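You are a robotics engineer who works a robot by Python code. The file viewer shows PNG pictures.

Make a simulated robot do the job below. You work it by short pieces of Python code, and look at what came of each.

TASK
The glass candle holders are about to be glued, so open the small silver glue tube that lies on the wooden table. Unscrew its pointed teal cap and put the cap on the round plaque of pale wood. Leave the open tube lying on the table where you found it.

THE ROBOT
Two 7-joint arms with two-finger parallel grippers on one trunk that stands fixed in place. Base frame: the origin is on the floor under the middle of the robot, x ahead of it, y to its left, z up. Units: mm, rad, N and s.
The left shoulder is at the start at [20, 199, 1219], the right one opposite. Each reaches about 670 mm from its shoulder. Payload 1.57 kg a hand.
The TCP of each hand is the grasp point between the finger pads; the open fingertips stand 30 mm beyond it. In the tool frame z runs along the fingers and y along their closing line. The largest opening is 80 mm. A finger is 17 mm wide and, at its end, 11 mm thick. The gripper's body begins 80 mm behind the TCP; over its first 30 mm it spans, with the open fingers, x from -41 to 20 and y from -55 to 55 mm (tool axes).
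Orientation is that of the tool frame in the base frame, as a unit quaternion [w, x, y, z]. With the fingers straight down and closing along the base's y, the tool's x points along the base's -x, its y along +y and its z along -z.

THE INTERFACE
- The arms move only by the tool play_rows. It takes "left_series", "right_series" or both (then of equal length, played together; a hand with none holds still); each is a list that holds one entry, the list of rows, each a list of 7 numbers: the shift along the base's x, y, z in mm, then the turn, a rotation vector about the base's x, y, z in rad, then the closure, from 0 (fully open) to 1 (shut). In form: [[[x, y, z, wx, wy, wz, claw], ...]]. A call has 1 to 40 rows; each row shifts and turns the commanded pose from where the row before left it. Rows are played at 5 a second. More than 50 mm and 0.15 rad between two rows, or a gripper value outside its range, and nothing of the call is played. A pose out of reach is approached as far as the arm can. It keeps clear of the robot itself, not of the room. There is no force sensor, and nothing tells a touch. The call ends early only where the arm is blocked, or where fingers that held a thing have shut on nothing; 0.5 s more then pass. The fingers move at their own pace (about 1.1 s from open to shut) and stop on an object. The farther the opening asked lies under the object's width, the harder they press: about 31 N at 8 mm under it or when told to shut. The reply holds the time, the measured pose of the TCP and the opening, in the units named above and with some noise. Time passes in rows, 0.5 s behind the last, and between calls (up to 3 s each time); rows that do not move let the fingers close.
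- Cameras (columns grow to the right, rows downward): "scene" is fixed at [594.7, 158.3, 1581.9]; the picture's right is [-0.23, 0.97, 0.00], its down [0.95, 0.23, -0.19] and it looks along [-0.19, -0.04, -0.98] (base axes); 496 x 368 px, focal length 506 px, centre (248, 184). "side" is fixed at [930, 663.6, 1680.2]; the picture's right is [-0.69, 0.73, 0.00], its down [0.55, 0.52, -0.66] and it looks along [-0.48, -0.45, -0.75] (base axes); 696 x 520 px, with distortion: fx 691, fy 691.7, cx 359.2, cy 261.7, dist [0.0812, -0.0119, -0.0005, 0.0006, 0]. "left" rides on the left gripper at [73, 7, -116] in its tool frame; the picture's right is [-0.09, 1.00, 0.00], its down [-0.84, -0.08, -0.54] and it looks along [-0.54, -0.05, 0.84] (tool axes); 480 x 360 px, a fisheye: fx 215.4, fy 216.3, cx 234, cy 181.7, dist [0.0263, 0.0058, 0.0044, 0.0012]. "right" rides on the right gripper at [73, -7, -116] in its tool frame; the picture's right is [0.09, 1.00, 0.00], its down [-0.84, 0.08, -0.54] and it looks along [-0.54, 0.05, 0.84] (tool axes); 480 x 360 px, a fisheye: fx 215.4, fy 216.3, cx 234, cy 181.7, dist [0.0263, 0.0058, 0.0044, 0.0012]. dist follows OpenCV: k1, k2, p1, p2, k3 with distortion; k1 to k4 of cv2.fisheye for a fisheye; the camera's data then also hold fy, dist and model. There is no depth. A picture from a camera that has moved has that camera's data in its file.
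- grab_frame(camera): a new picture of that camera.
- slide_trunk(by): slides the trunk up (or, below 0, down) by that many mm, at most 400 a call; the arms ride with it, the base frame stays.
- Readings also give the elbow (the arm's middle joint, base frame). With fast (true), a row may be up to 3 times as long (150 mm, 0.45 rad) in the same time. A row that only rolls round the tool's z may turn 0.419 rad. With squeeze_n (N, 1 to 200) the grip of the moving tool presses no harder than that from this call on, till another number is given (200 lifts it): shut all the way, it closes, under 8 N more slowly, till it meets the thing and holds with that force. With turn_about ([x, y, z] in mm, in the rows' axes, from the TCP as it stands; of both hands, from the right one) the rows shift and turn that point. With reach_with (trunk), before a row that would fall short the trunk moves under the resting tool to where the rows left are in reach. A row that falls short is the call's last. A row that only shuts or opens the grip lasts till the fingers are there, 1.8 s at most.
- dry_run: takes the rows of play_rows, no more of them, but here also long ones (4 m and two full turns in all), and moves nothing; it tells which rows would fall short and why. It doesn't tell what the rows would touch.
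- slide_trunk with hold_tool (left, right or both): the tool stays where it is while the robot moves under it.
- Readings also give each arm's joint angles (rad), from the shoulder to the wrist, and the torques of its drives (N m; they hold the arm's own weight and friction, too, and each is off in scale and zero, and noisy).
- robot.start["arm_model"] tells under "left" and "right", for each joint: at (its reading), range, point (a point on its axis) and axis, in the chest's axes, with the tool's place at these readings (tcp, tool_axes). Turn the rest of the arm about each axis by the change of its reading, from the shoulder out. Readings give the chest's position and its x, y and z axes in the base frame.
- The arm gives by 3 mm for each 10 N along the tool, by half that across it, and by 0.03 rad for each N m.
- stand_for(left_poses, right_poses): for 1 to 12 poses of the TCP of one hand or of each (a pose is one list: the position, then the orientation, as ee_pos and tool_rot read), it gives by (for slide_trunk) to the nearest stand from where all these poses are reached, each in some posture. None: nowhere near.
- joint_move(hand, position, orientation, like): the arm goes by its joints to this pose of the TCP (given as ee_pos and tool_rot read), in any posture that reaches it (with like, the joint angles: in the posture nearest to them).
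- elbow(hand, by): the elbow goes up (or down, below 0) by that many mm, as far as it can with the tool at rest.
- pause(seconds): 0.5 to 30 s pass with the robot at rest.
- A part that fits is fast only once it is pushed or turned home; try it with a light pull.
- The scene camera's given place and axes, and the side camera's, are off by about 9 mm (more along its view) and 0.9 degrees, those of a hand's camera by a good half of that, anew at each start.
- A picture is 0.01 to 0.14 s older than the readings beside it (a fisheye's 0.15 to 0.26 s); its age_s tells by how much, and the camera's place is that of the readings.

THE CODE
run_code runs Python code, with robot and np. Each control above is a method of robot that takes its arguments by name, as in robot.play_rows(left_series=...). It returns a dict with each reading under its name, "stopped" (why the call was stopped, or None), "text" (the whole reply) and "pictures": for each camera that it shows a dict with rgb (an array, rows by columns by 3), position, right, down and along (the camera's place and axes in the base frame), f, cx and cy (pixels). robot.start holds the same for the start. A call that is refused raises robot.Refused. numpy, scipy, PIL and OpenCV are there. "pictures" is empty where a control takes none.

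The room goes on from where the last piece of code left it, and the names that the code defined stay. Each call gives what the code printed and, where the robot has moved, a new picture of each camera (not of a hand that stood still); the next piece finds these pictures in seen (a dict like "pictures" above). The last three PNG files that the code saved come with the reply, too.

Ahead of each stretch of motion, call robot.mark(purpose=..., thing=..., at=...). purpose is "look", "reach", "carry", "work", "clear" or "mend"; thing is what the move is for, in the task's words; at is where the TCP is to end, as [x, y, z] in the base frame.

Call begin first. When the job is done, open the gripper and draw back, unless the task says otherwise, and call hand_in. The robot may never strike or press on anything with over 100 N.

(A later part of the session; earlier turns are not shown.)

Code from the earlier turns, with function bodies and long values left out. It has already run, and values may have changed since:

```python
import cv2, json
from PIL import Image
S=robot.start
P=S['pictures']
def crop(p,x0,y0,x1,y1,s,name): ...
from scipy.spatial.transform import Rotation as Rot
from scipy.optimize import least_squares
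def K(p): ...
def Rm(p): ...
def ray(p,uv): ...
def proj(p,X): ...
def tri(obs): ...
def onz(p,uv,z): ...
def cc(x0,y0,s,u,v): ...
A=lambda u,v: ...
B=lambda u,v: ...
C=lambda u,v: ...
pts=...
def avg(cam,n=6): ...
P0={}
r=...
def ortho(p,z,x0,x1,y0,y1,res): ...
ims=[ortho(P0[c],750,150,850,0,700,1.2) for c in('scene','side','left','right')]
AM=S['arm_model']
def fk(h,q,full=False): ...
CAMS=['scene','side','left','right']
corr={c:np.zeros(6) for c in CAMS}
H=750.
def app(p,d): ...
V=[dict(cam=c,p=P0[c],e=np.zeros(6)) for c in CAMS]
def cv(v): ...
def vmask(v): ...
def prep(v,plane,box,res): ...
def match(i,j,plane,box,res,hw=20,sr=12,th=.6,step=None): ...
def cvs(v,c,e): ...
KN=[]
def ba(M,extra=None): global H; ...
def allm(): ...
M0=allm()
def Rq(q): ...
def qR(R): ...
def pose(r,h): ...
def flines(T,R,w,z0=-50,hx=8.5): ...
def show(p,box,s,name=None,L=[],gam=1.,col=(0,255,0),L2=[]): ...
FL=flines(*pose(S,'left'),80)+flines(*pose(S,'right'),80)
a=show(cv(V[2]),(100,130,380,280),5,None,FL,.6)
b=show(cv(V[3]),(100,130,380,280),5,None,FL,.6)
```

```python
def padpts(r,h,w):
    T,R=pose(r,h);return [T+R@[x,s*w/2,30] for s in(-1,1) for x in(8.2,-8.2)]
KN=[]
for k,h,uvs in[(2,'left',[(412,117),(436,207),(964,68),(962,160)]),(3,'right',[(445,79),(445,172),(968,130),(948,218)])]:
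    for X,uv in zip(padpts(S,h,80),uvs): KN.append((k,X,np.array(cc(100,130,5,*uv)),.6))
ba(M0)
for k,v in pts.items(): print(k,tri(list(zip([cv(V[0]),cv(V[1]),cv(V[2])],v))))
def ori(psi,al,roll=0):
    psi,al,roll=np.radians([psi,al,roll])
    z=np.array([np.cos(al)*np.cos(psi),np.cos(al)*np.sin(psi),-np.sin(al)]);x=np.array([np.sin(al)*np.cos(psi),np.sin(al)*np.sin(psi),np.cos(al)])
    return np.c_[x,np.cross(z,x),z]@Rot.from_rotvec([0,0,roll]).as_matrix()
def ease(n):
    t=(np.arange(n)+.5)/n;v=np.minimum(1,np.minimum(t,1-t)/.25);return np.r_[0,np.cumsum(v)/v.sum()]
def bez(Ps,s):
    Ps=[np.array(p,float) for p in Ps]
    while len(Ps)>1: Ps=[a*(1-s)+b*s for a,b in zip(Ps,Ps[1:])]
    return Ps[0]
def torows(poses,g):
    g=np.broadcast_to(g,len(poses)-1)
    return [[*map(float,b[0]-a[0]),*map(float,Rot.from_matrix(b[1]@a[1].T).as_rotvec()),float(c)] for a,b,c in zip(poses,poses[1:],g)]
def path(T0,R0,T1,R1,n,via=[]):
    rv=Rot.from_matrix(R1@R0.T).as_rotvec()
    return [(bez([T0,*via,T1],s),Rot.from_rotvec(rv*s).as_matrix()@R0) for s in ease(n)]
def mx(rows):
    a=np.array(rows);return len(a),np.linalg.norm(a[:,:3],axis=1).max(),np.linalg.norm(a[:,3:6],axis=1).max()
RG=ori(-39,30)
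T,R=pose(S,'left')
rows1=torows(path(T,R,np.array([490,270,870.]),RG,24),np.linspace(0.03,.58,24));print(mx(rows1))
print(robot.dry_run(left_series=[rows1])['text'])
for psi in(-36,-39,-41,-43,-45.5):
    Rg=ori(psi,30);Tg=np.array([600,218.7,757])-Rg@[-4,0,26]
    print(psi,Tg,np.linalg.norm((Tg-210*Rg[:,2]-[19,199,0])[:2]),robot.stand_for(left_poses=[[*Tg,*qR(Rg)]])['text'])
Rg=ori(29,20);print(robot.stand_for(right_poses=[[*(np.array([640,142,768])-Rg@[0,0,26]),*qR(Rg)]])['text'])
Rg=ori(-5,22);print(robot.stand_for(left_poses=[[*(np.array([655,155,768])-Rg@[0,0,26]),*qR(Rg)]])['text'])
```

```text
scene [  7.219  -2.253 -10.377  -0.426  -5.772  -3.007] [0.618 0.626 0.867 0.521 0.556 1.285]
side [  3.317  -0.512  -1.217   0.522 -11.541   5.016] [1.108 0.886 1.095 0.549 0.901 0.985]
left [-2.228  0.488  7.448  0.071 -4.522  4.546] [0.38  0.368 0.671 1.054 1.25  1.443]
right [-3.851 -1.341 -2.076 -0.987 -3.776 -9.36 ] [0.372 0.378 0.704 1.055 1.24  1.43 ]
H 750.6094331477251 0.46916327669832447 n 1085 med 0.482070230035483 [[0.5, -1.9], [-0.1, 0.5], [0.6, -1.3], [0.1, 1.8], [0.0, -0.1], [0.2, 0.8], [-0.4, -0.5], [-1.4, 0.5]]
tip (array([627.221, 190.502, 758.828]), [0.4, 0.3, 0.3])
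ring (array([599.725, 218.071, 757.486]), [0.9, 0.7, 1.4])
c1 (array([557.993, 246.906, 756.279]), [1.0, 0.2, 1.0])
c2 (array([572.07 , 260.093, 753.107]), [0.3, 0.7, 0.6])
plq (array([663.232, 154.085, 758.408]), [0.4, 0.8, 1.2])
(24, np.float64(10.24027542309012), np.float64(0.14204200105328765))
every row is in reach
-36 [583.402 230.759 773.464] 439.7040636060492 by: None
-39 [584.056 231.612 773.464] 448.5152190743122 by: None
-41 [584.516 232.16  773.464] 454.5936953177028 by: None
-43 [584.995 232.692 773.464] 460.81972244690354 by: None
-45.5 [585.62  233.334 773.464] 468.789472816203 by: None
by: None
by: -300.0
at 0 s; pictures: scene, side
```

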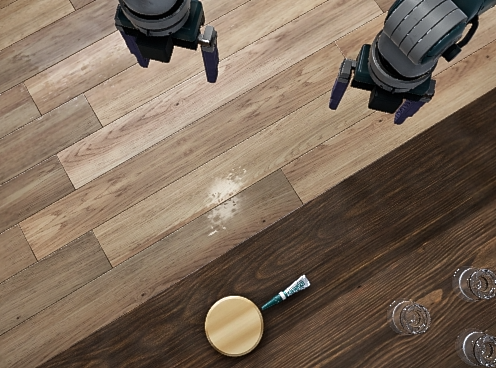

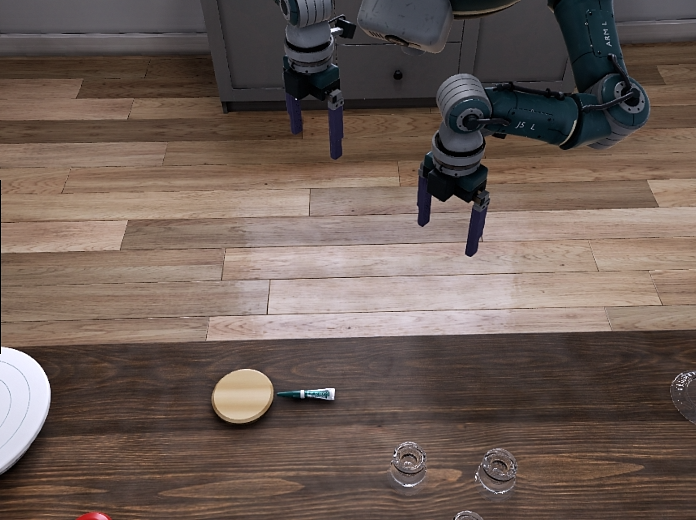

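```python
T,R=pose(S,'left')
for dz in(300,):
  for psi,al in((-28,30),(-32,30),(-36,30),(-39,30),(-41,30),(-43,30),(-39,24),(-42,24)):
    Rg=ori(psi,al);Tg=np.array([600,218.3,757.5])-Rg@[-4,0,26]
    rows=torows([(T,R),(np.array([490,270,870.+dz]),Rg),(Tg+[0,0,dz],Rg)],.5)
    print(dz,psi,al,round(np.linalg.norm((Tg-210*Rg[:,2]-[19,199,1218-dz]))),robot.stand_for(left_poses=[[*Tg,*qR(Rg)]])['text'],robot.dry_run(left_series=[rows])['text'])
```

```text
300 -28 30 420 by: -300.0 every row is in reach
300 -32 30 430 by: -300.0 every row is in reach
300 -36 30 441 by: None every row is in reach
300 -39 30 450 by: None every row is in reach
300 -41 30 456 by: None every row is in reach
300 -43 30 462 by: None every row is in reach
300 -39 24 447 by: None every row is in reach
300 -42 24 456 by: None every row is in reach
at 0 s; pictures: scene, side
```

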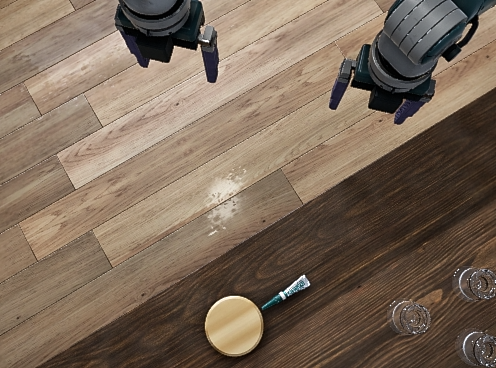

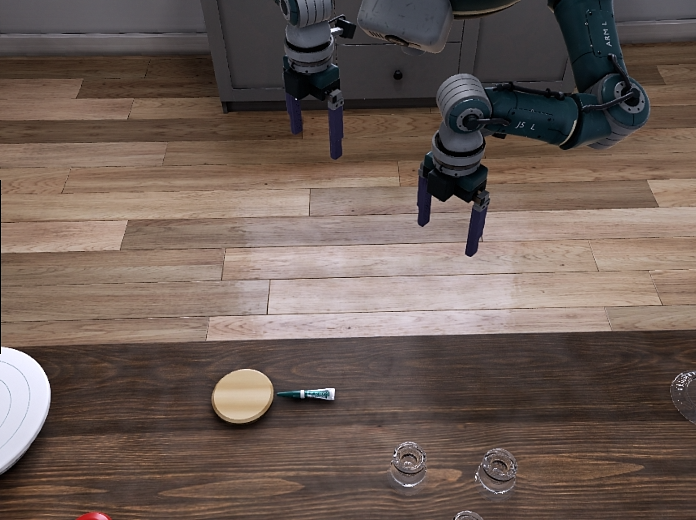

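```python
robot.mark(purpose='reach',thing='glue tube',at=[584,232,774])
r=robot.play_rows(left_series=[rows1]);print(r['text'])
if not r['stopped'] and np.linalg.norm(np.array(r['left_ee_pos'])-[490,270,870])<8:
    r=robot.slide_trunk(by=-280,hold_tool='left');print(r['text'])
r1=r
```

```text
time_s: 5.2
left_ee_pos: [489.9, 269.7, 869.8]
left_tool_rot: [0.166, 0.816, -0.289, 0.472]
left_gripper_width: 34.0
left_joint angles: [0.555, 0.49, -0.101, 0.717, 1.588, -0.948, 1.632]
left_joint torques: [7.84, 4.51, 1.88, 3.2, 0.52, 0.22, -0.02]
left_elbow: [152.6, 307.0, 1052.2]
right_ee_pos: [349.4, 9.2, 1007.7]
right_tool_rot: [0.0, 0.0, 1.0, 0.0]
right_gripper_width: 80.1
right_joint angles: [1.45, 0.086, -1.407, 1.377, -1.719, 1.696, -1.869]
right_joint torques: [8.57, -0.39, 4.02, 0.23, -0.02, 0.07, -0.06]
right_elbow: [258.1, -192.7, 1192.7]
left joints allow a turn about the tool's z of: [4.538, -1.396]
trunk travel left (down, up): [-594.0, 646.0]
chest position: [-0.8, -0.1, 1218.6]
chest axes: [[1.0, 0.0, 0.0], [0.0, 1.0, 0.0], [0.0, 0.0, 1.0]]
time_s: 9.8
left_ee_pos: [489.8, 270.5, 871.4]
left_tool_rot: [0.165, 0.817, -0.289, 0.471]
left_gripper_width: 34.0
left_joint angles: [0.887, 0.866, -0.23, 1.45, 1.468, -1.292, 2.637]
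left_joint torques: [7.95, 3.8, 3.78, 1.8, 0.33, 0.86, -0.13]
left_elbow: [159.0, 379.8, 859.9]
right_ee_pos: [349.2, 8.6, 729.4]
right_tool_rot: [0.0, 0.0, 1.0, 0.0]
right_gripper_width: 80.1
right_joint angles: [1.45, 0.086, -1.407, 1.377, -1.719, 1.696, -1.869]
right_joint torques: [8.25, -0.03, 3.56, 0.42, -0.11, -0.02, 0.0]
right_elbow: [256.7, -194.8, 914.0]
trunk travel left (down, up): [-314.0, 926.0]
chest position: [-0.1, -0.1, 939.3]
chest axes: [[1.0, 0.0, 0.0], [0.0, 1.0, 0.0], [0.0, 0.0, 1.0]]
at 10 s; pictures: scene, right, left, side
```

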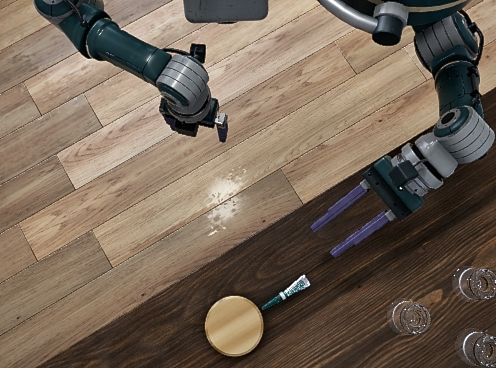

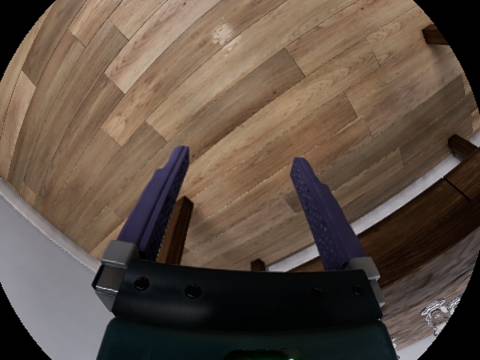

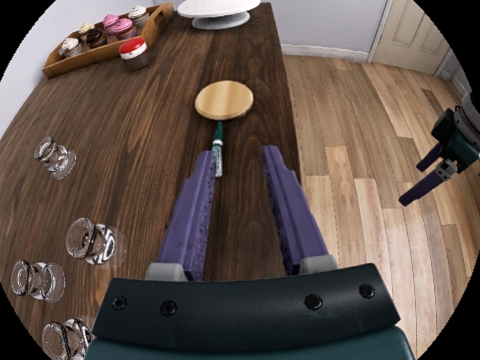

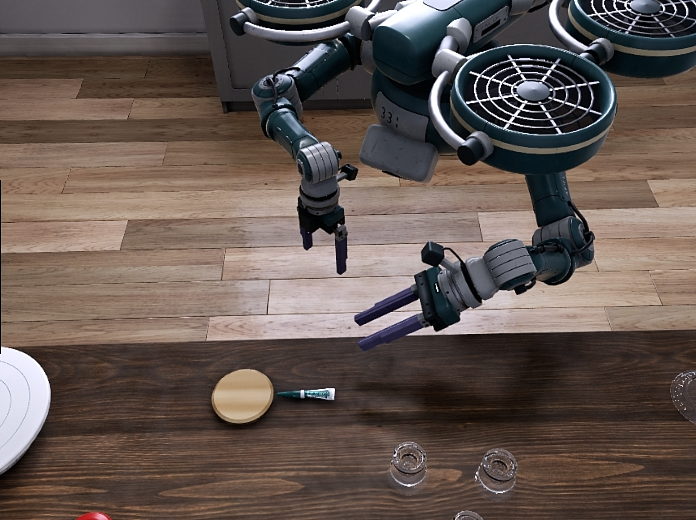

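```python
def addview(cam,n=4):
    p,_=avg(cam,n);V.append(dict(cam=cam,p=p,e=np.zeros(6)));return len(V)-1
def look(cam,n=4): return app(avg(cam,n)[0],corr[cam])
k=addview('left');k2=addview('right')
print(V[k]['p']['position'],seen['left']['position'])
M1=[]
for i in(0,1,2):
    a=match(i,k,0,(-700,900,-900,900),3.,sr=6);b=match(i,k,1,(300,950,-100,600),1.2,sr=6);print(i,len(a),len(b));M1+=a+b
for i in(0,1,3):
    a=match(i,k2,0,(-700,900,-900,900),3.,sr=6);print(i,len(a));M1+=a
ba(M0+M1)
FL=flines(*pose(r1,'left'),34)+flines(*pose(r1,'right'),80)
TP={kk:tri(list(zip([cv(V[0]),cv(V[1]),cv(V[2])],v)))[0] for kk,v in pts.items()};print(TP)
show(cv(V[k]),(170,70,310,210),8,'a.png',FL,.7,L2=[[x] for x in TP.values()])
show(look('scene'),(250,170,410,320),7,'b.png',FL,.7)
show(look('side'),(285,220,445,360),7,'c.png',FL,.7);
```

```text
[436.1 304.7 993.2] [436.1 304.7 993.2]
0 89 26
1 124 116
2 143 53
0 118
1 49
3 240
scene [  6.615  -2.79  -11.636  -0.822  -5.052  -2.479] [0.485 0.52  0.783 0.389 0.43  0.887]
side [  2.319  -1.718  -3.259  -0.022 -10.605   5.432] [0.8   0.692 0.934 0.4   0.654 0.684]
left [-1.911  0.889  6.719  1.997 -4.316  5.186] [0.235 0.247 0.585 0.721 0.709 1.067]
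right [-3.576 -0.619 -3.117 -1.116 -3.953 -7.872] [0.311 0.322 0.595 0.781 0.865 1.041]
H 751.2232100044511 0.4096605677148155 n 2043 med 0.5328410884453304 [[0.6, -2.3], [0.0, 0.0], [-0.1, -1.7], [-0.6, 1.2], [0.2, -0.1], [0.4, 0.7], [-0.8, -0.7], [-1.8, 0.2]]
{'tip': array([627.381, 190.399, 759.387]), 'ring': array([599.869, 218.016, 758.055]), 'c1': array([558.106, 246.91 , 756.864]), 'c2': array([572.209, 260.101, 753.689]), 'plq': array([663.413, 153.919, 758.952])}
at 10 s; pictures: a.png, b.png, c.png
```

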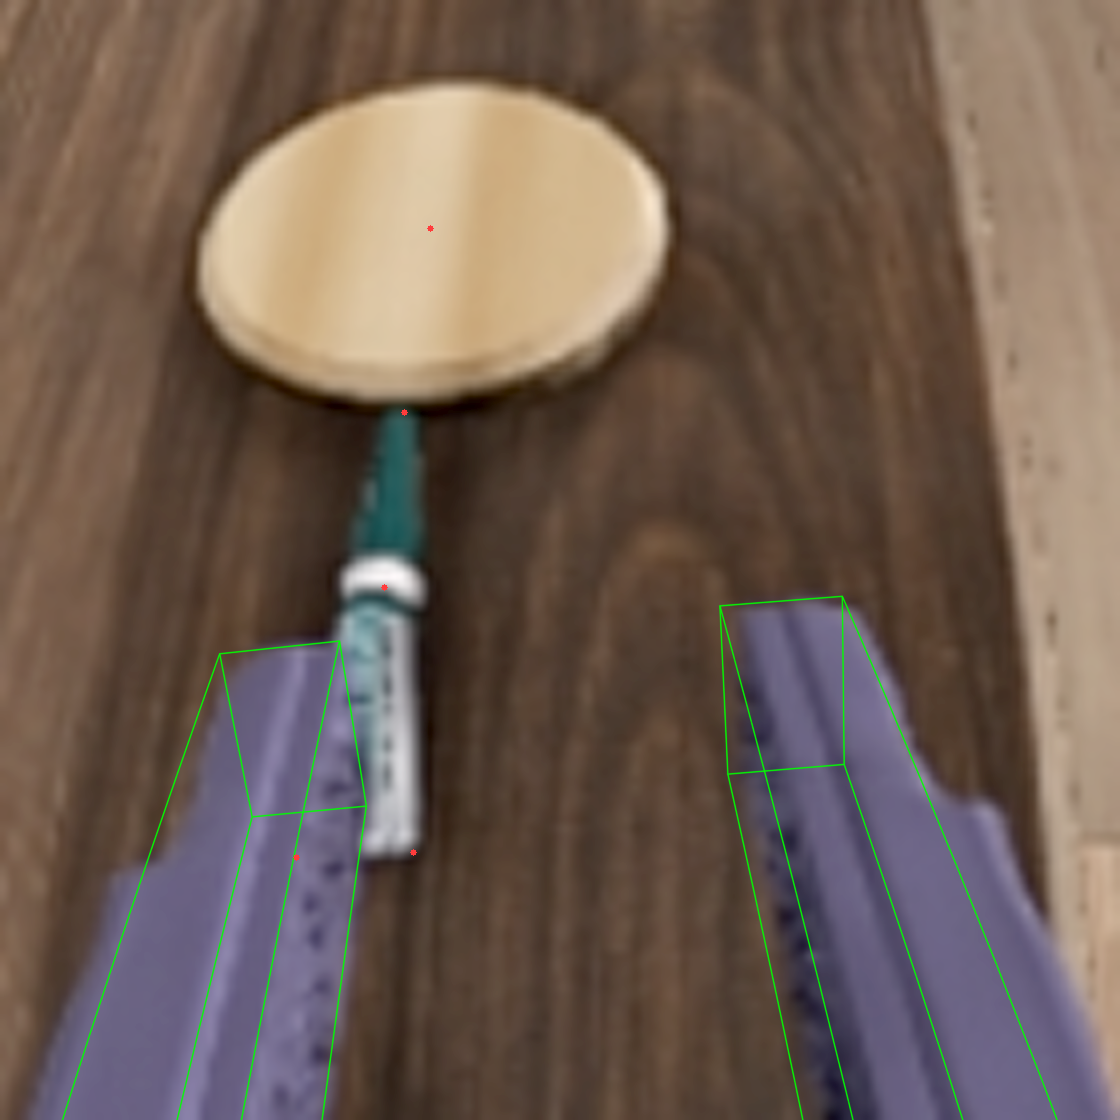

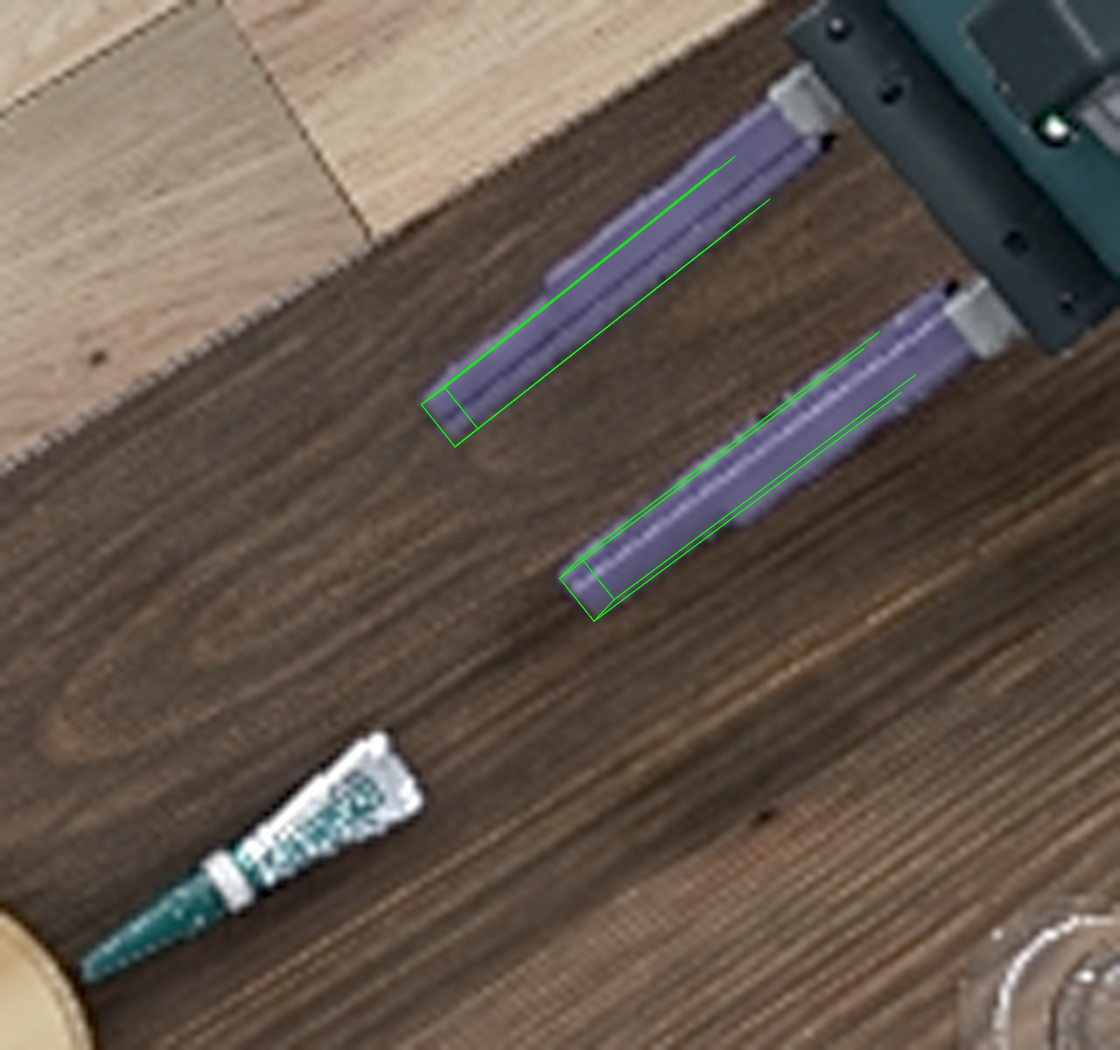

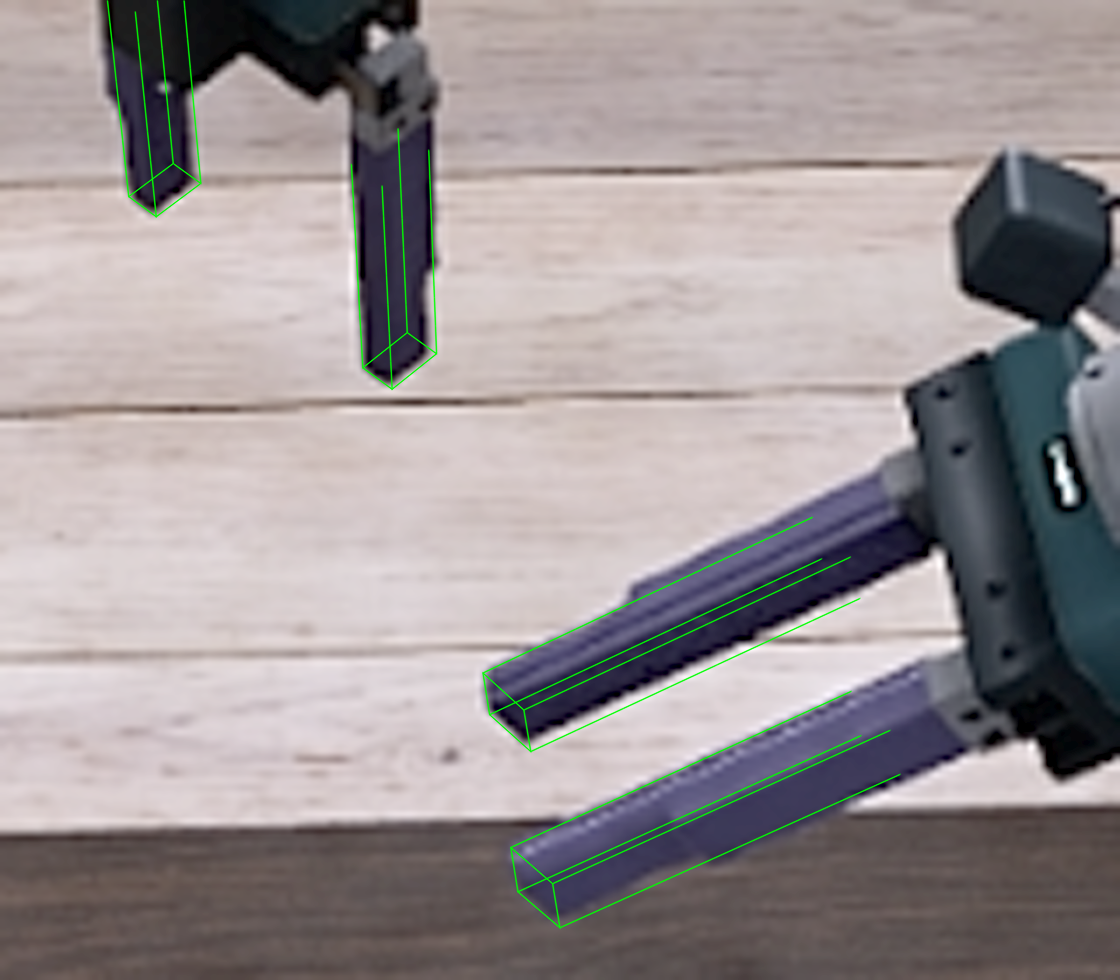

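```python
T,R=pose(r1,'left')
Tp=np.array([568,245,791.])
rows=torows(path(T,R,Tp,RG,8),.58);print(mx(rows))
r2=robot.play_rows(left_series=[rows]);print(r2['text'])
k3=addview('left')
FL=flines(*pose(r2,'left'),34)
show(cv(V[k3]),(170,80,310,230),8,'a.png',[],.7,L2=[[x] for x in TP.values()])
k4=addview('scene');k5=addview('side')
show(cv(V[k4]),(240,240,350,330),10,'b.png',FL,.7)
show(cv(V[k5]),(265,340,385,420),10,'c.png',FL,.7);
```

```text
(8, np.float64(19.170035935745645), np.float64(0.0006792287321221216))
time_s: 11.9
left_ee_pos: [566.7, 245.8, 788.6]
left_tool_rot: [0.167, 0.816, -0.291, 0.471]
left_gripper_width: 34.0
left_joint angles: [1.04, 0.557, -0.347, 0.866, 1.377, -1.115, 2.251]
left_joint torques: [10.76, 2.36, 2.46, 3.24, 0.4, 0.69, -0.01]
left_elbow: [214.1, 317.5, 857.5]
right_ee_pos: [348.7, 8.2, 727.1]
right_tool_rot: [0.0, 0.0, 1.0, 0.0]
right_gripper_width: 80.1
right_joint angles: [1.449, 0.087, -1.408, 1.377, -1.721, 1.695, -1.869]
right_joint torques: [8.68, -0.02, 4.08, 0.12, 0.0, 0.04, -0.06]
right_elbow: [256.7, -194.8, 914.0]
left joints allow a turn about the tool's z of: [5.236, -0.698]
trunk travel left (down, up): [-314.0, 926.0]
chest position: [-0.1, -0.1, 939.4]
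chest axes: [[1.0, 0.0, 0.0], [0.0, 1.0, 0.0], [0.0, 0.0, 1.0]]
at 12 s; pictures: scene, left, side, a.png, b.png, c.png
```

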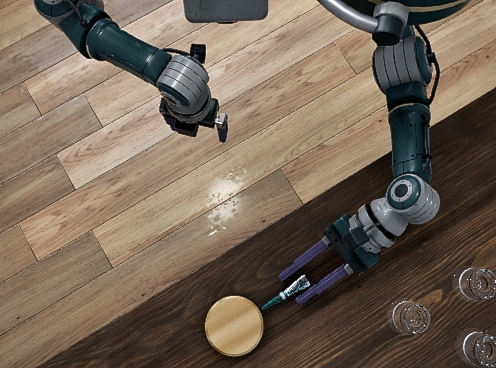

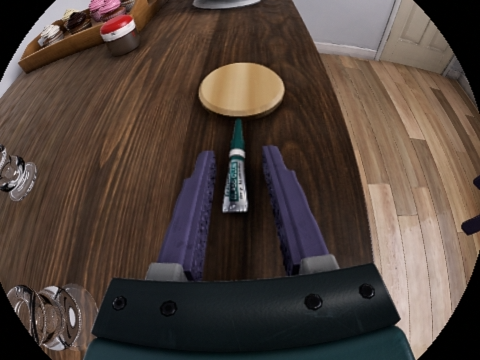

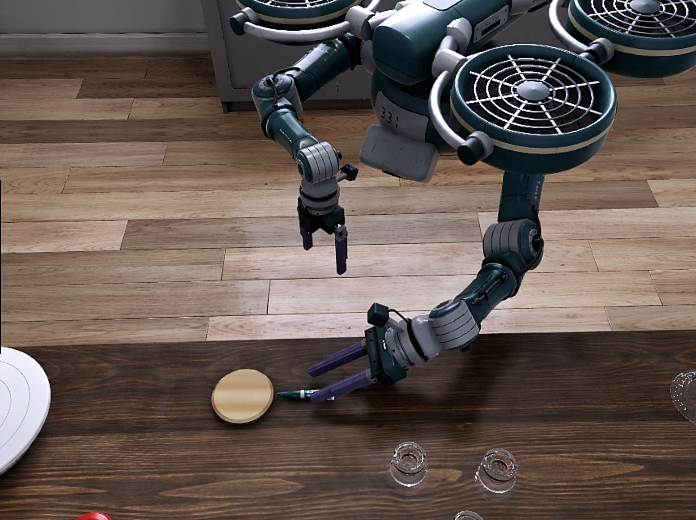

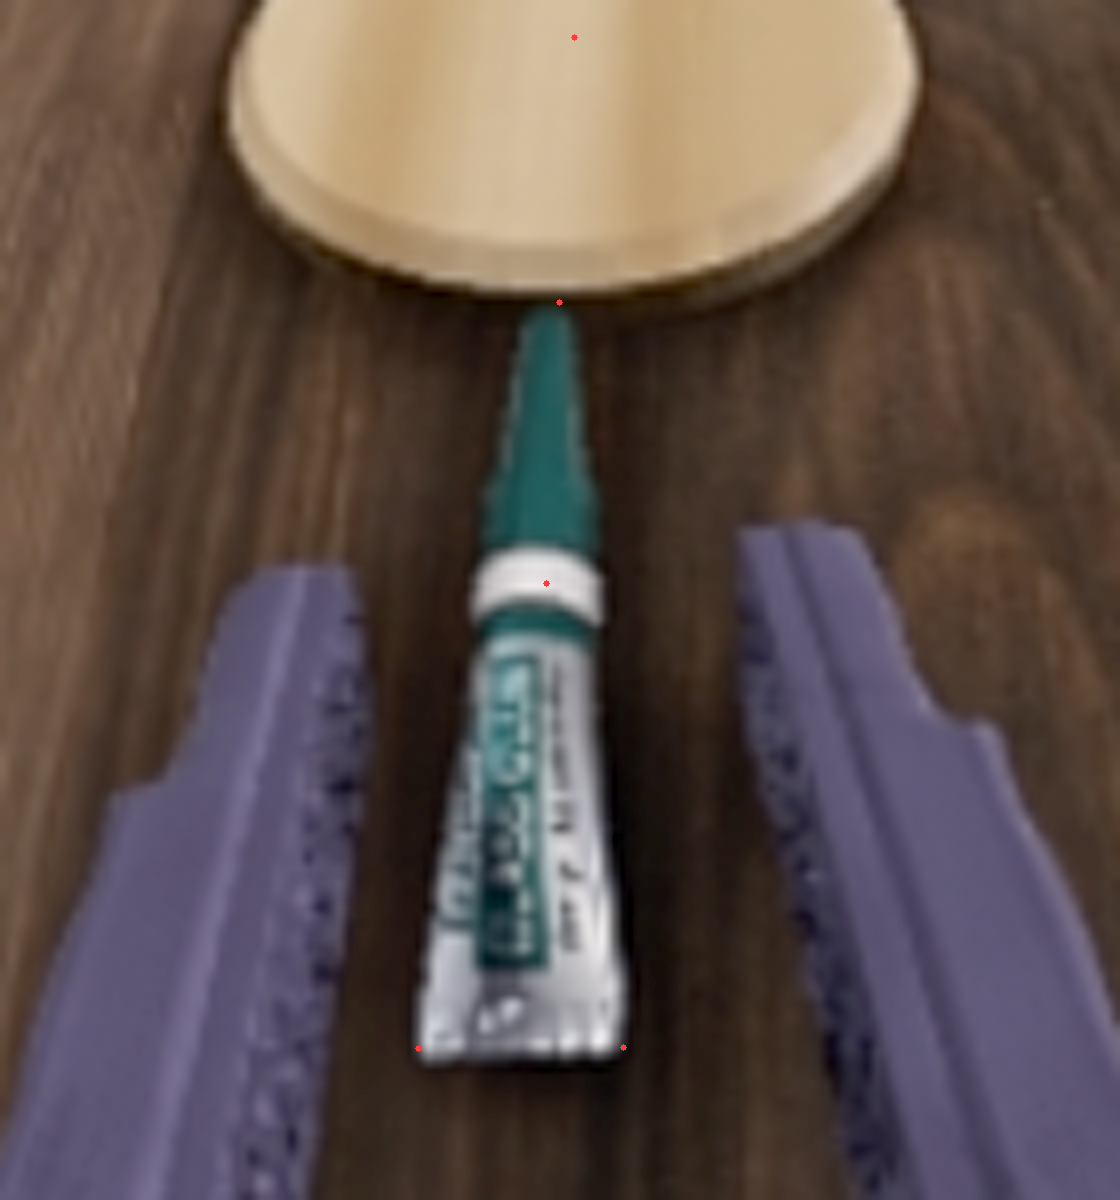

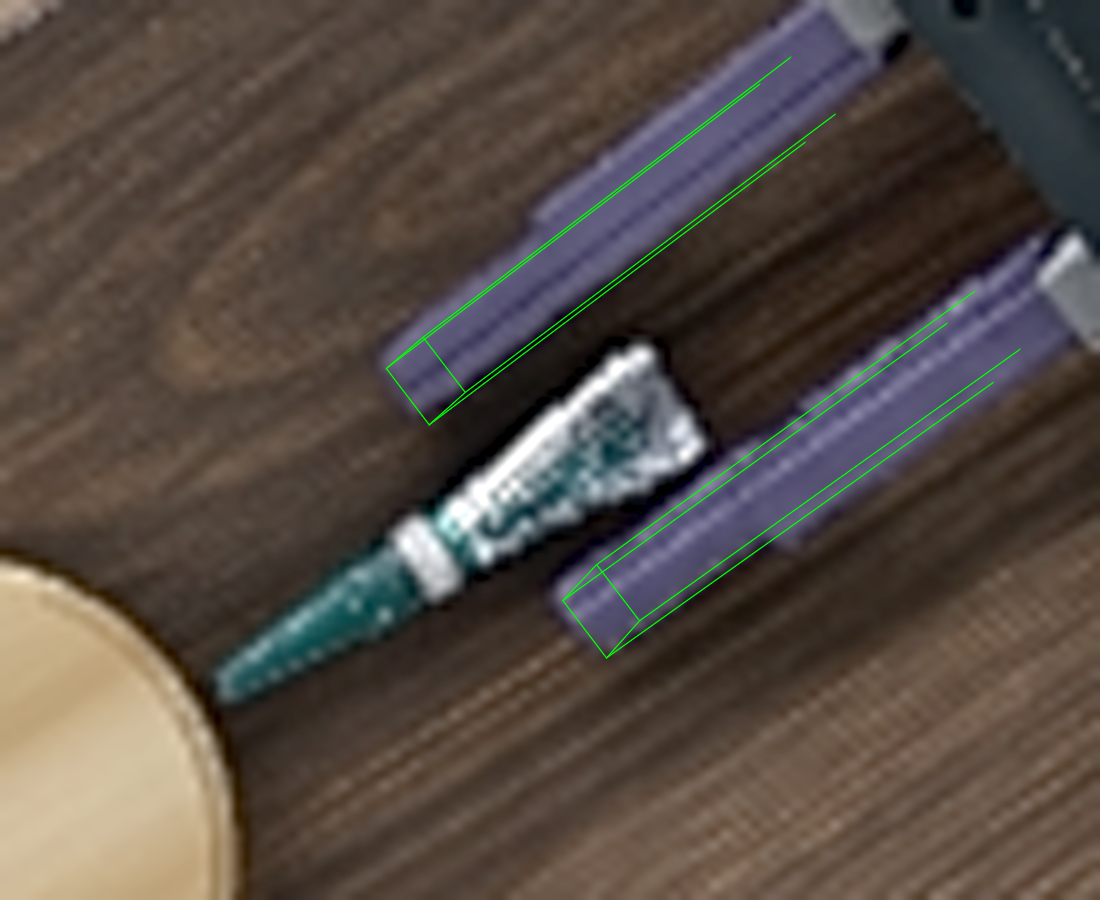

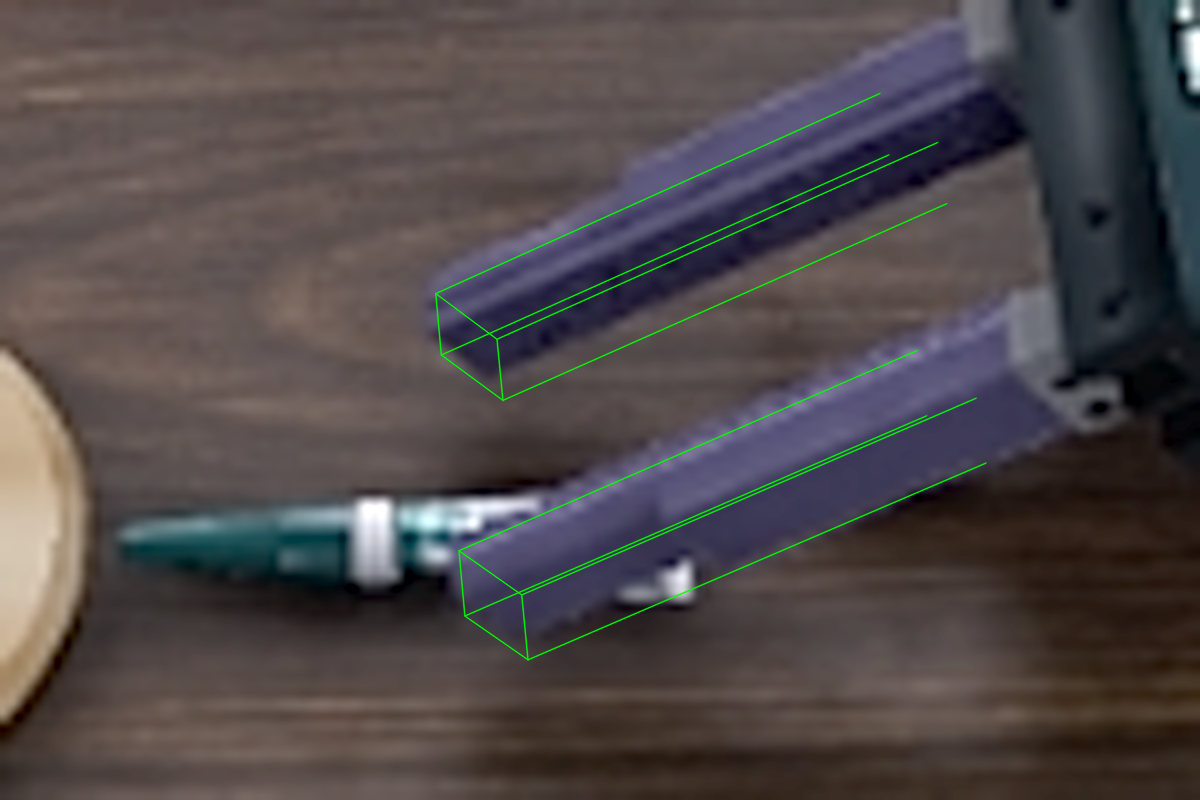

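```python
M2=[]
for i in(0,1,k):
    a=match(i,k3,0,(-700,900,-900,900),3.,sr=6);b=match(i,k3,1,(350,900,-50,550),1.0,sr=7);print(i,len(a),len(b));M2+=a+b
# nominal camera pose in the tool frame
CT={}
for h in('left','right'):
    T,R=pose(S,h);CT[h]=(R.T@(P[h]['position']-T),R.T@Rm(P[h]));print(CT[h])
T,R=pose(r2,'left');print(R.T@(V[k3]['p']['position']-T),R.T@Rm(V[k3]['p']))
def toolcam(h,c=None,rgb=None):
    p=dict(P[h]);p['position']=CT[h][0];p['right'],p['down'],p['along']=CT[h][1].T
    if rgb is not None: p['rgb']=rgb
    return app(p,corr[h] if c is None else c)
PC=[('left',79.8,[cc(100,130,5,*u) for u in[(412,117),(436,207),(964,68),(962,160)]]),('right',80.1,[cc(100,130,5,*u) for u in[(445,79),(445,172),(968,130),(948,218)]]),('left',34,[cc(170,80,8,*u) for u in[(355,566),(377,715),(738,528),(743,680)]])]
def fit_f(x):
    out=[]
    for h,w,uvs in PC:
        c=corr[h].copy();c[:3]=x[:3] if h=='left' else x[3:6]
        X=[[a*x[6],s*(w/2+x[7]),30] for s in(-1,1) for a in(1,-1)]
        out.append((proj(toolcam(h,c),X)-uvs).ravel())
    return np.concatenate(out)
s=least_squares(fit_f,[0,0,0,0,0,0,8,0]);print(s.x,s.fun.round(1));FX=s.x
# camera pose from the table texture alone
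def resect(kv,M):
    M=[m for m in M if m[1]==kv and m[0] in(0,1)]
    def hit(o,R,D,pl):
        d=R@D;return (o+d*(pl*H-o[2])/d[2])[:2]
    X1=[hit(*cvs(V[m[0]],corr[V[m[0]]['cam']],V[m[0]]['e']),m[3],m[2]) for m in M]
    def f(d):
        o,R=cvs(V[kv],d*[1,1,1,1e-3,1e-3,1e-3],0)
        return np.concatenate([m[5]@(x-hit(o,R,m[4],m[2])) for m,x in zip(M,X1)])
    s=least_squares(f,np.zeros(6),loss='soft_l1');return s.x
for kv,M,rr in((2,M0,S),(k,M1,r1),(k3,M2,r2)):
    d=resect(kv,M);o,Rc=cvs(V[kv],d*[1,1,1,1e-3,1e-3,1e-3],0)
    c=corr['left'].copy();c[:3]=FX[:3];tc=toolcam('left',c)
    tip=o+Rc@Rm(tc).T@(np.array([0,0,30])-tc['position']);T,R=pose(rr,'left')
    print(d,'tip seen - read',tip-(T+R@[0,0,30]))
```

```text
0 61 37
1 115 145
4 105 229
(array([  73.314,    6.853, -116.3  ]), array([[-0.089, -0.837, -0.54 ],
       [ 0.996, -0.074, -0.05 ],
       [ 0.002, -0.542,  0.84 ]]))
(array([  72.2,   -7. , -116.3]), array([[ 0.092, -0.837, -0.539],
       [ 0.996,  0.076,  0.051],
       [-0.001, -0.541,  0.841]]))
[  74.932    7.036 -115.538] [[-0.092 -0.838 -0.538]
 [ 0.996 -0.079 -0.048]
 [-0.002 -0.541  0.841]]
[-2.509  0.565  7.095 -4.112 -1.306 -1.781  7.7    0.149] [ 0.7 -0.1  0.1  0.1  0.5  0.3  0.2  0.8 -0.1  0.4  0.  -0.1  0.2  0.1 -0.1 -0.4 -0.5 -0.6 -0.3 -0.5 -0.4  0.  -0.3  0.1]
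[-2.207  0.74   6.712 -0.164 -4.615  5.422] tip seen - read [0.266 0.236 0.566]
[-1.62   1.154  6.712  4.505 -4.355  4.971] tip seen - read [-0.478 -1.094  0.372]
[-1.428  0.083  5.616  3.768 -3.61   4.874] tip seen - read [ 0.102 -2.538  2.783]
at 12 s; pictures: none, as the robot has not moved
```

```python
for rr in(S,r1,r2):
    for h in('left','right'):
        t,Rr=fk(h,rr[h+'_joint angles']);print(h,t+rr['chest position'],rr[h+'_ee_pos'])
HC={h:np.r_[FX[3*i:3*i+3],corr[h][3:]] for i,h in enumerate(('left','right'))}
HC['left'][3:]=[.003,-.0042,.0051]
def respic(kv,M): return app(V[kv]['p'],resect(kv,M)*[1,1,1,1e-3,1e-3,1e-3])
def toolpose(p,h='left'):
    tc=toolcam(h,HC[h]);R=Rm(p)@Rm(tc).T;return p['position']-R@tc['position'],R
p3=respic(k3,M2);p1=respic(k,M1);print(toolpose(p3))
D=lambda u,v:cc(170,80,8,u,v);A2=lambda u,v:cc(240,240,10,u,v);B2=lambda u,v:cc(265,340,10,u,v)
sc,sd=cv(V[0]),cv(V[1])
tip=tri([(p3,D(549,305)),(sc,A2(218,688)),(sd,B2(118,543))]);ring=tri([(p3,D(539,600)),(sc,A2(427,557)),(sd,B2(377,543))])
c1=tri([(p3,D(624,1052)),(sc,A2(647,340)),(sd,B(1082,263))]);c2=tri([(p3,D(420,1060)),(sc,A2(710,442)),(sd,B(1075,361))])
print(tip,ring,c1,c2,sep='\n')
def revolve(p,O,u,prof,rings=[]):
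    u=u/np.linalg.norm(u);n=np.cross(u,O-p['position']);n/=np.linalg.norm(n);m=np.cross(n,u)
    if m@(p['position']-O)<0:m=-m
    L=[[O+u*s+sg*n*r for s,r in prof] for sg in(-1,1)]
    for s,r in rings: L.append([O+u*s+r*(n*np.cos(t)+m*np.sin(t)) for t in np.linspace(0,np.pi,12)])
    return L
u=tip[0]-(c1[0]+c2[0])/2;print(np.linalg.norm(u));u/=np.linalg.norm(u);print(u)
O=ring[0]
def sr(p,O,u,uv):
    n=np.cross(u,O-p['position']);n/=np.linalg.norm(n);m=np.cross(n,u);o,d=ray(p,uv);X=o+d*((O-o)@m)/(d@m);return np.array([(X-O)@u,(X-O)@n])
for uv in[(549,305),(526,322),(572,322),(497,470),(590,470),(486,492),(598,492),(484,560),(598,560),(474,582),(604,582),(474,622),(604,622),(476,660),(598,660),(460,750),(604,750)]: print(uv,sr(p3,O,u,D(*uv)))
for uv in[(118,543),(275,510),(275,578),(355,497),(355,588),(398,497),(398,588)]: print(uv,sr(sd,O,u,B2(*uv)))
prof=[(-10,6.3),(-2.7,6.2),(-2.7,6.9),(2.7,6.9),(2.7,6.1),(14,6.1),(14,5.4),(38.5,2.5)]
a=show(p3,(215,110,260,175),16,None,[],.5);b=show(p3,(215,110,260,175),16,None,revolve(p3,O,u,prof,[(-2.7,6.9),(2.7,6.9),(14,6.1)]),.5)
Image.fromarray(np.hstack([a,b])).save('a.png')
```

```text
left [326.77 265.42 957.14] [327.8, 264.7, 957.4]
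right [ 347.886    8.437 1007.485] [349.4, 9.2, 1007.7]
left [489.655 271.487 870.76 ] [489.8, 270.5, 871.4]
right [348.586   8.437 728.485] [349.2, 8.6, 729.4]
left [567.553 245.263 789.691] [566.7, 245.8, 788.6]
right [348.997   7.993 727.998] [348.7, 8.2, 727.1]
(array([566.778, 243.499, 791.229]), array([[ 0.384, -0.636,  0.669],
       [-0.318, -0.772, -0.551],
       [ 0.867, -0.001, -0.498]]))
(array([627.657, 191.022, 760.821]), [0.4, 0.3, 0.5])
(array([599.732, 218.819, 757.882]), [0.4, 0.4, 0.3])
(array([557.756, 246.42 , 756.873]), [0.5, 0.3, 0.4])
(array([571.711, 259.753, 753.494]), [0.1, 0.9, 0.9])
88.56205497016103
[ 0.711 -0.701  0.064]
(549, 305) [40.395 -0.276]
(526, 322) [37.674  2.311]
(572, 322) [37.939 -3.006]
(497, 470) [16.557  4.745]
(590, 470) [17.03  -5.408]
(486, 492) [13.603  5.81 ]
(598, 492) [14.163 -6.323]
(484, 560) [4.919 5.619]
(598, 560) [ 5.463 -6.449]
(474, 582) [2.158 6.543]
(604, 582) [ 2.769 -7.123]
(474, 622) [-2.678  6.305]
(604, 622) [-2.082 -7.191]
(476, 660) [-7.148  5.881]
(598, 660) [-6.602 -6.639]
(460, 750) [-17.418   6.992]
(604, 750) [-16.805  -7.416]
(118, 543) [39.444  0.089]
(275, 510) [15.788 -4.716]
(275, 578) [15.595  5.395]
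(355, 497) [ 3.673 -6.611]
(355, 588) [3.448 6.933]
(398, 497) [-2.868 -6.589]
(398, 588) [-3.075  6.96 ]
at 12 s; pictures: a.png
```

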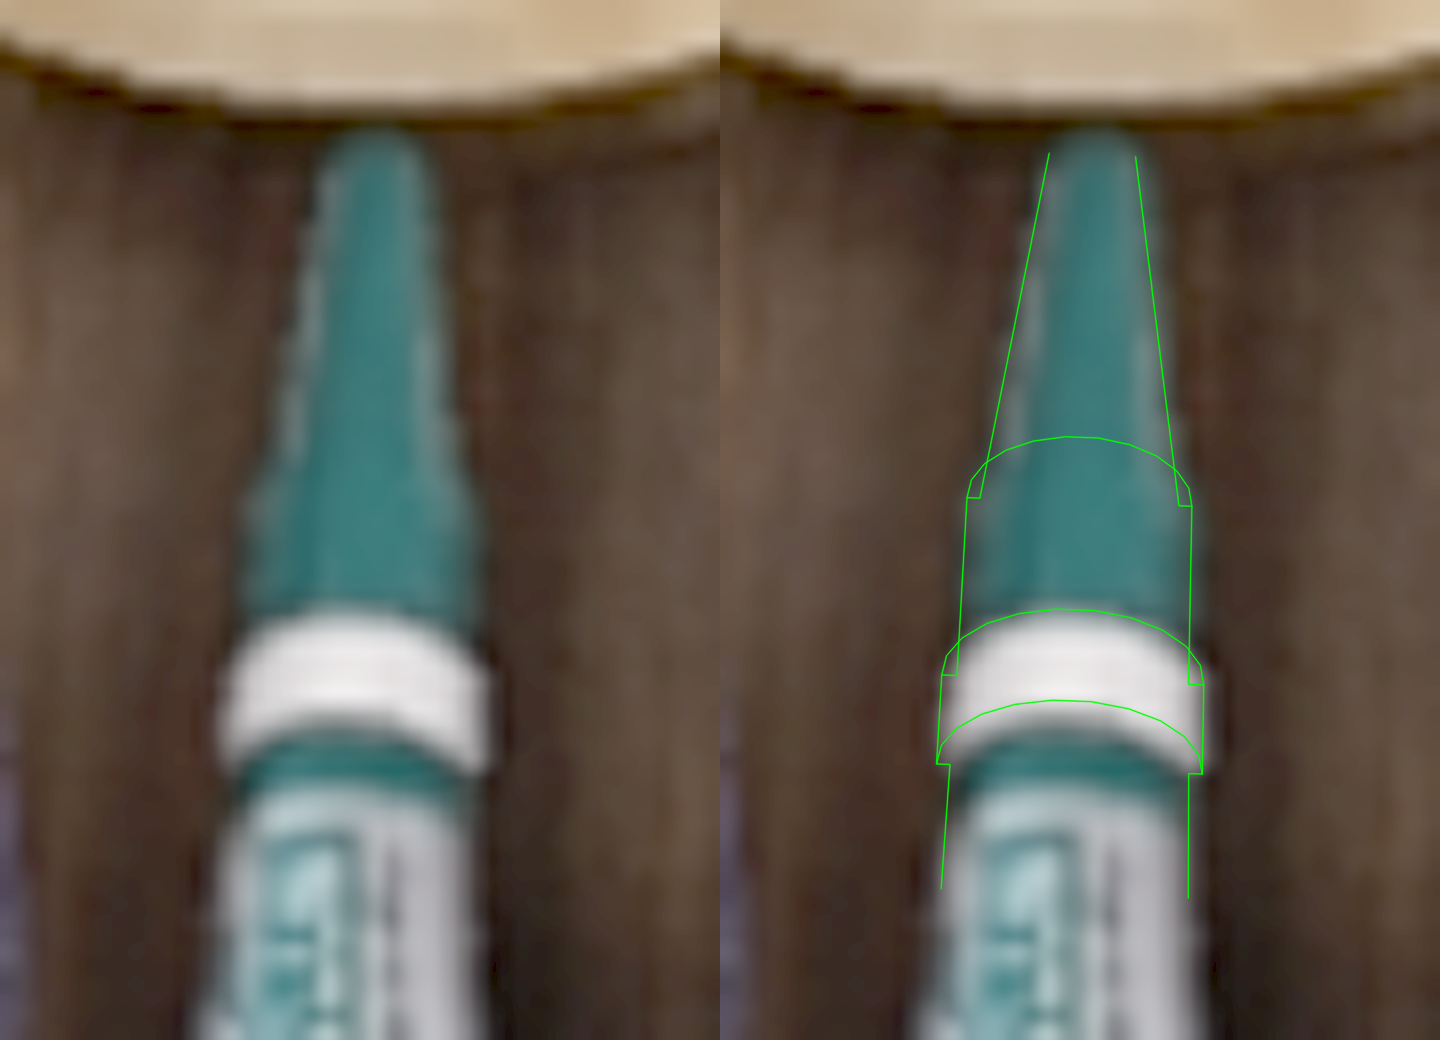

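```python
O0=ring[0]+np.array([.1,.1,0]);u0=u.copy();n0=np.array([0,0,1.])-u0*u0[2];n0/=np.linalg.norm(n0)
RG2=ori(-39.5,26)
TG=O0-0.7*u0-5.6*n0-RG2@[-8.5,0,30];print(TG,np.linalg.norm(TG-210*RG2[:,2]-[20,199,939]))
T,R=toolpose(p3)
rows=torows(path(T,R,TG,RG2,5,via=[TG+[0,0,6]]),[.6,.63,.66,.69,.7]);print(mx(rows))
r3=robot.play_rows(left_series=[rows]);print(r3['text'])
def locate(cam='left',guess=None):
    kv=addview(cam);M=[]
    for it in range(2):
        M=[]
        for i in(0,1): M+=match(i,kv,0,(-700,900,-900,900),3.,sr=7)+match(i,kv,1,(350,900,-50,550),1.0,sr=7)
        d=resect(kv,M)*[1,1,1,1e-3,1e-3,1e-3];V[kv]['e']=d-corr[cam]
    p=cv(V[kv]);V.pop();print('matches',len(M));return p
p4=locate();T4,R4=toolpose(p4);print(T4,Rot.from_matrix(R4@RG2.T).as_rotvec(),'corner',T4+R4@[-8.5,0,30]-[0,0,H],'O in tool',R4.T@(O0-T4))
show(p4,(190,110,290,230),9,'a.png',flines(T4,R4,r3['left_gripper_width']),.6,L2=revolve(p4,O0,u0,prof))
show(look('scene'),(240,240,350,330),10,'b.png',flines(T4,R4,r3['left_gripper_width']),.7)
show(look('side'),(265,340,385,420),10,'c.png',flines(T4,R4,r3['left_gripper_width']),.7);
```

```text
[581.658 233.94  773.04 ] 450.0618116104846
(5, np.float64(9.0728507173085), np.float64(0.017892737111848224))
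time_s: 13.5
left_ee_pos: [583.0, 235.1, 770.4]
left_tool_rot: [0.179, 0.799, -0.283, 0.499]
left_gripper_width: 24.8
left_joint angles: [1.059, 0.471, -0.304, 0.677, 1.428, -1.035, 2.063]
left_joint torques: [10.41, 2.47, 2.24, 3.55, 0.52, 0.47, -0.02]
left_elbow: [219.1, 300.0, 856.8]
right_ee_pos: [348.9, 8.2, 727.1]
right_tool_rot: [0.0, 0.0, 1.0, 0.0]
right_gripper_width: 80.1
right_joint angles: [1.449, 0.087, -1.408, 1.377, -1.721, 1.695, -1.869]
right_joint torques: [8.69, -0.37, 4.0, 0.17, 0.0, 0.04, -0.07]
right_elbow: [256.7, -194.8, 914.0]
left joints allow a turn about the tool's z of: [5.061, -0.873]
trunk travel left (down, up): [-314.0, 926.0]
chest position: [0.0, -0.1, 939.4]
chest axes: [[1.0, 0.0, 0.0001], [0.0, 1.0, 0.0], [-0.0001, 0.0, 1.0]]
matches 309
[582.551 234.193 772.913] [-0.001  0.001  0.004] corner [600.525 219.458   0.904] O in tool [-3.414  0.864 27.303]
at 14 s; pictures: scene, left, side, a.png, b.png, c.png
```

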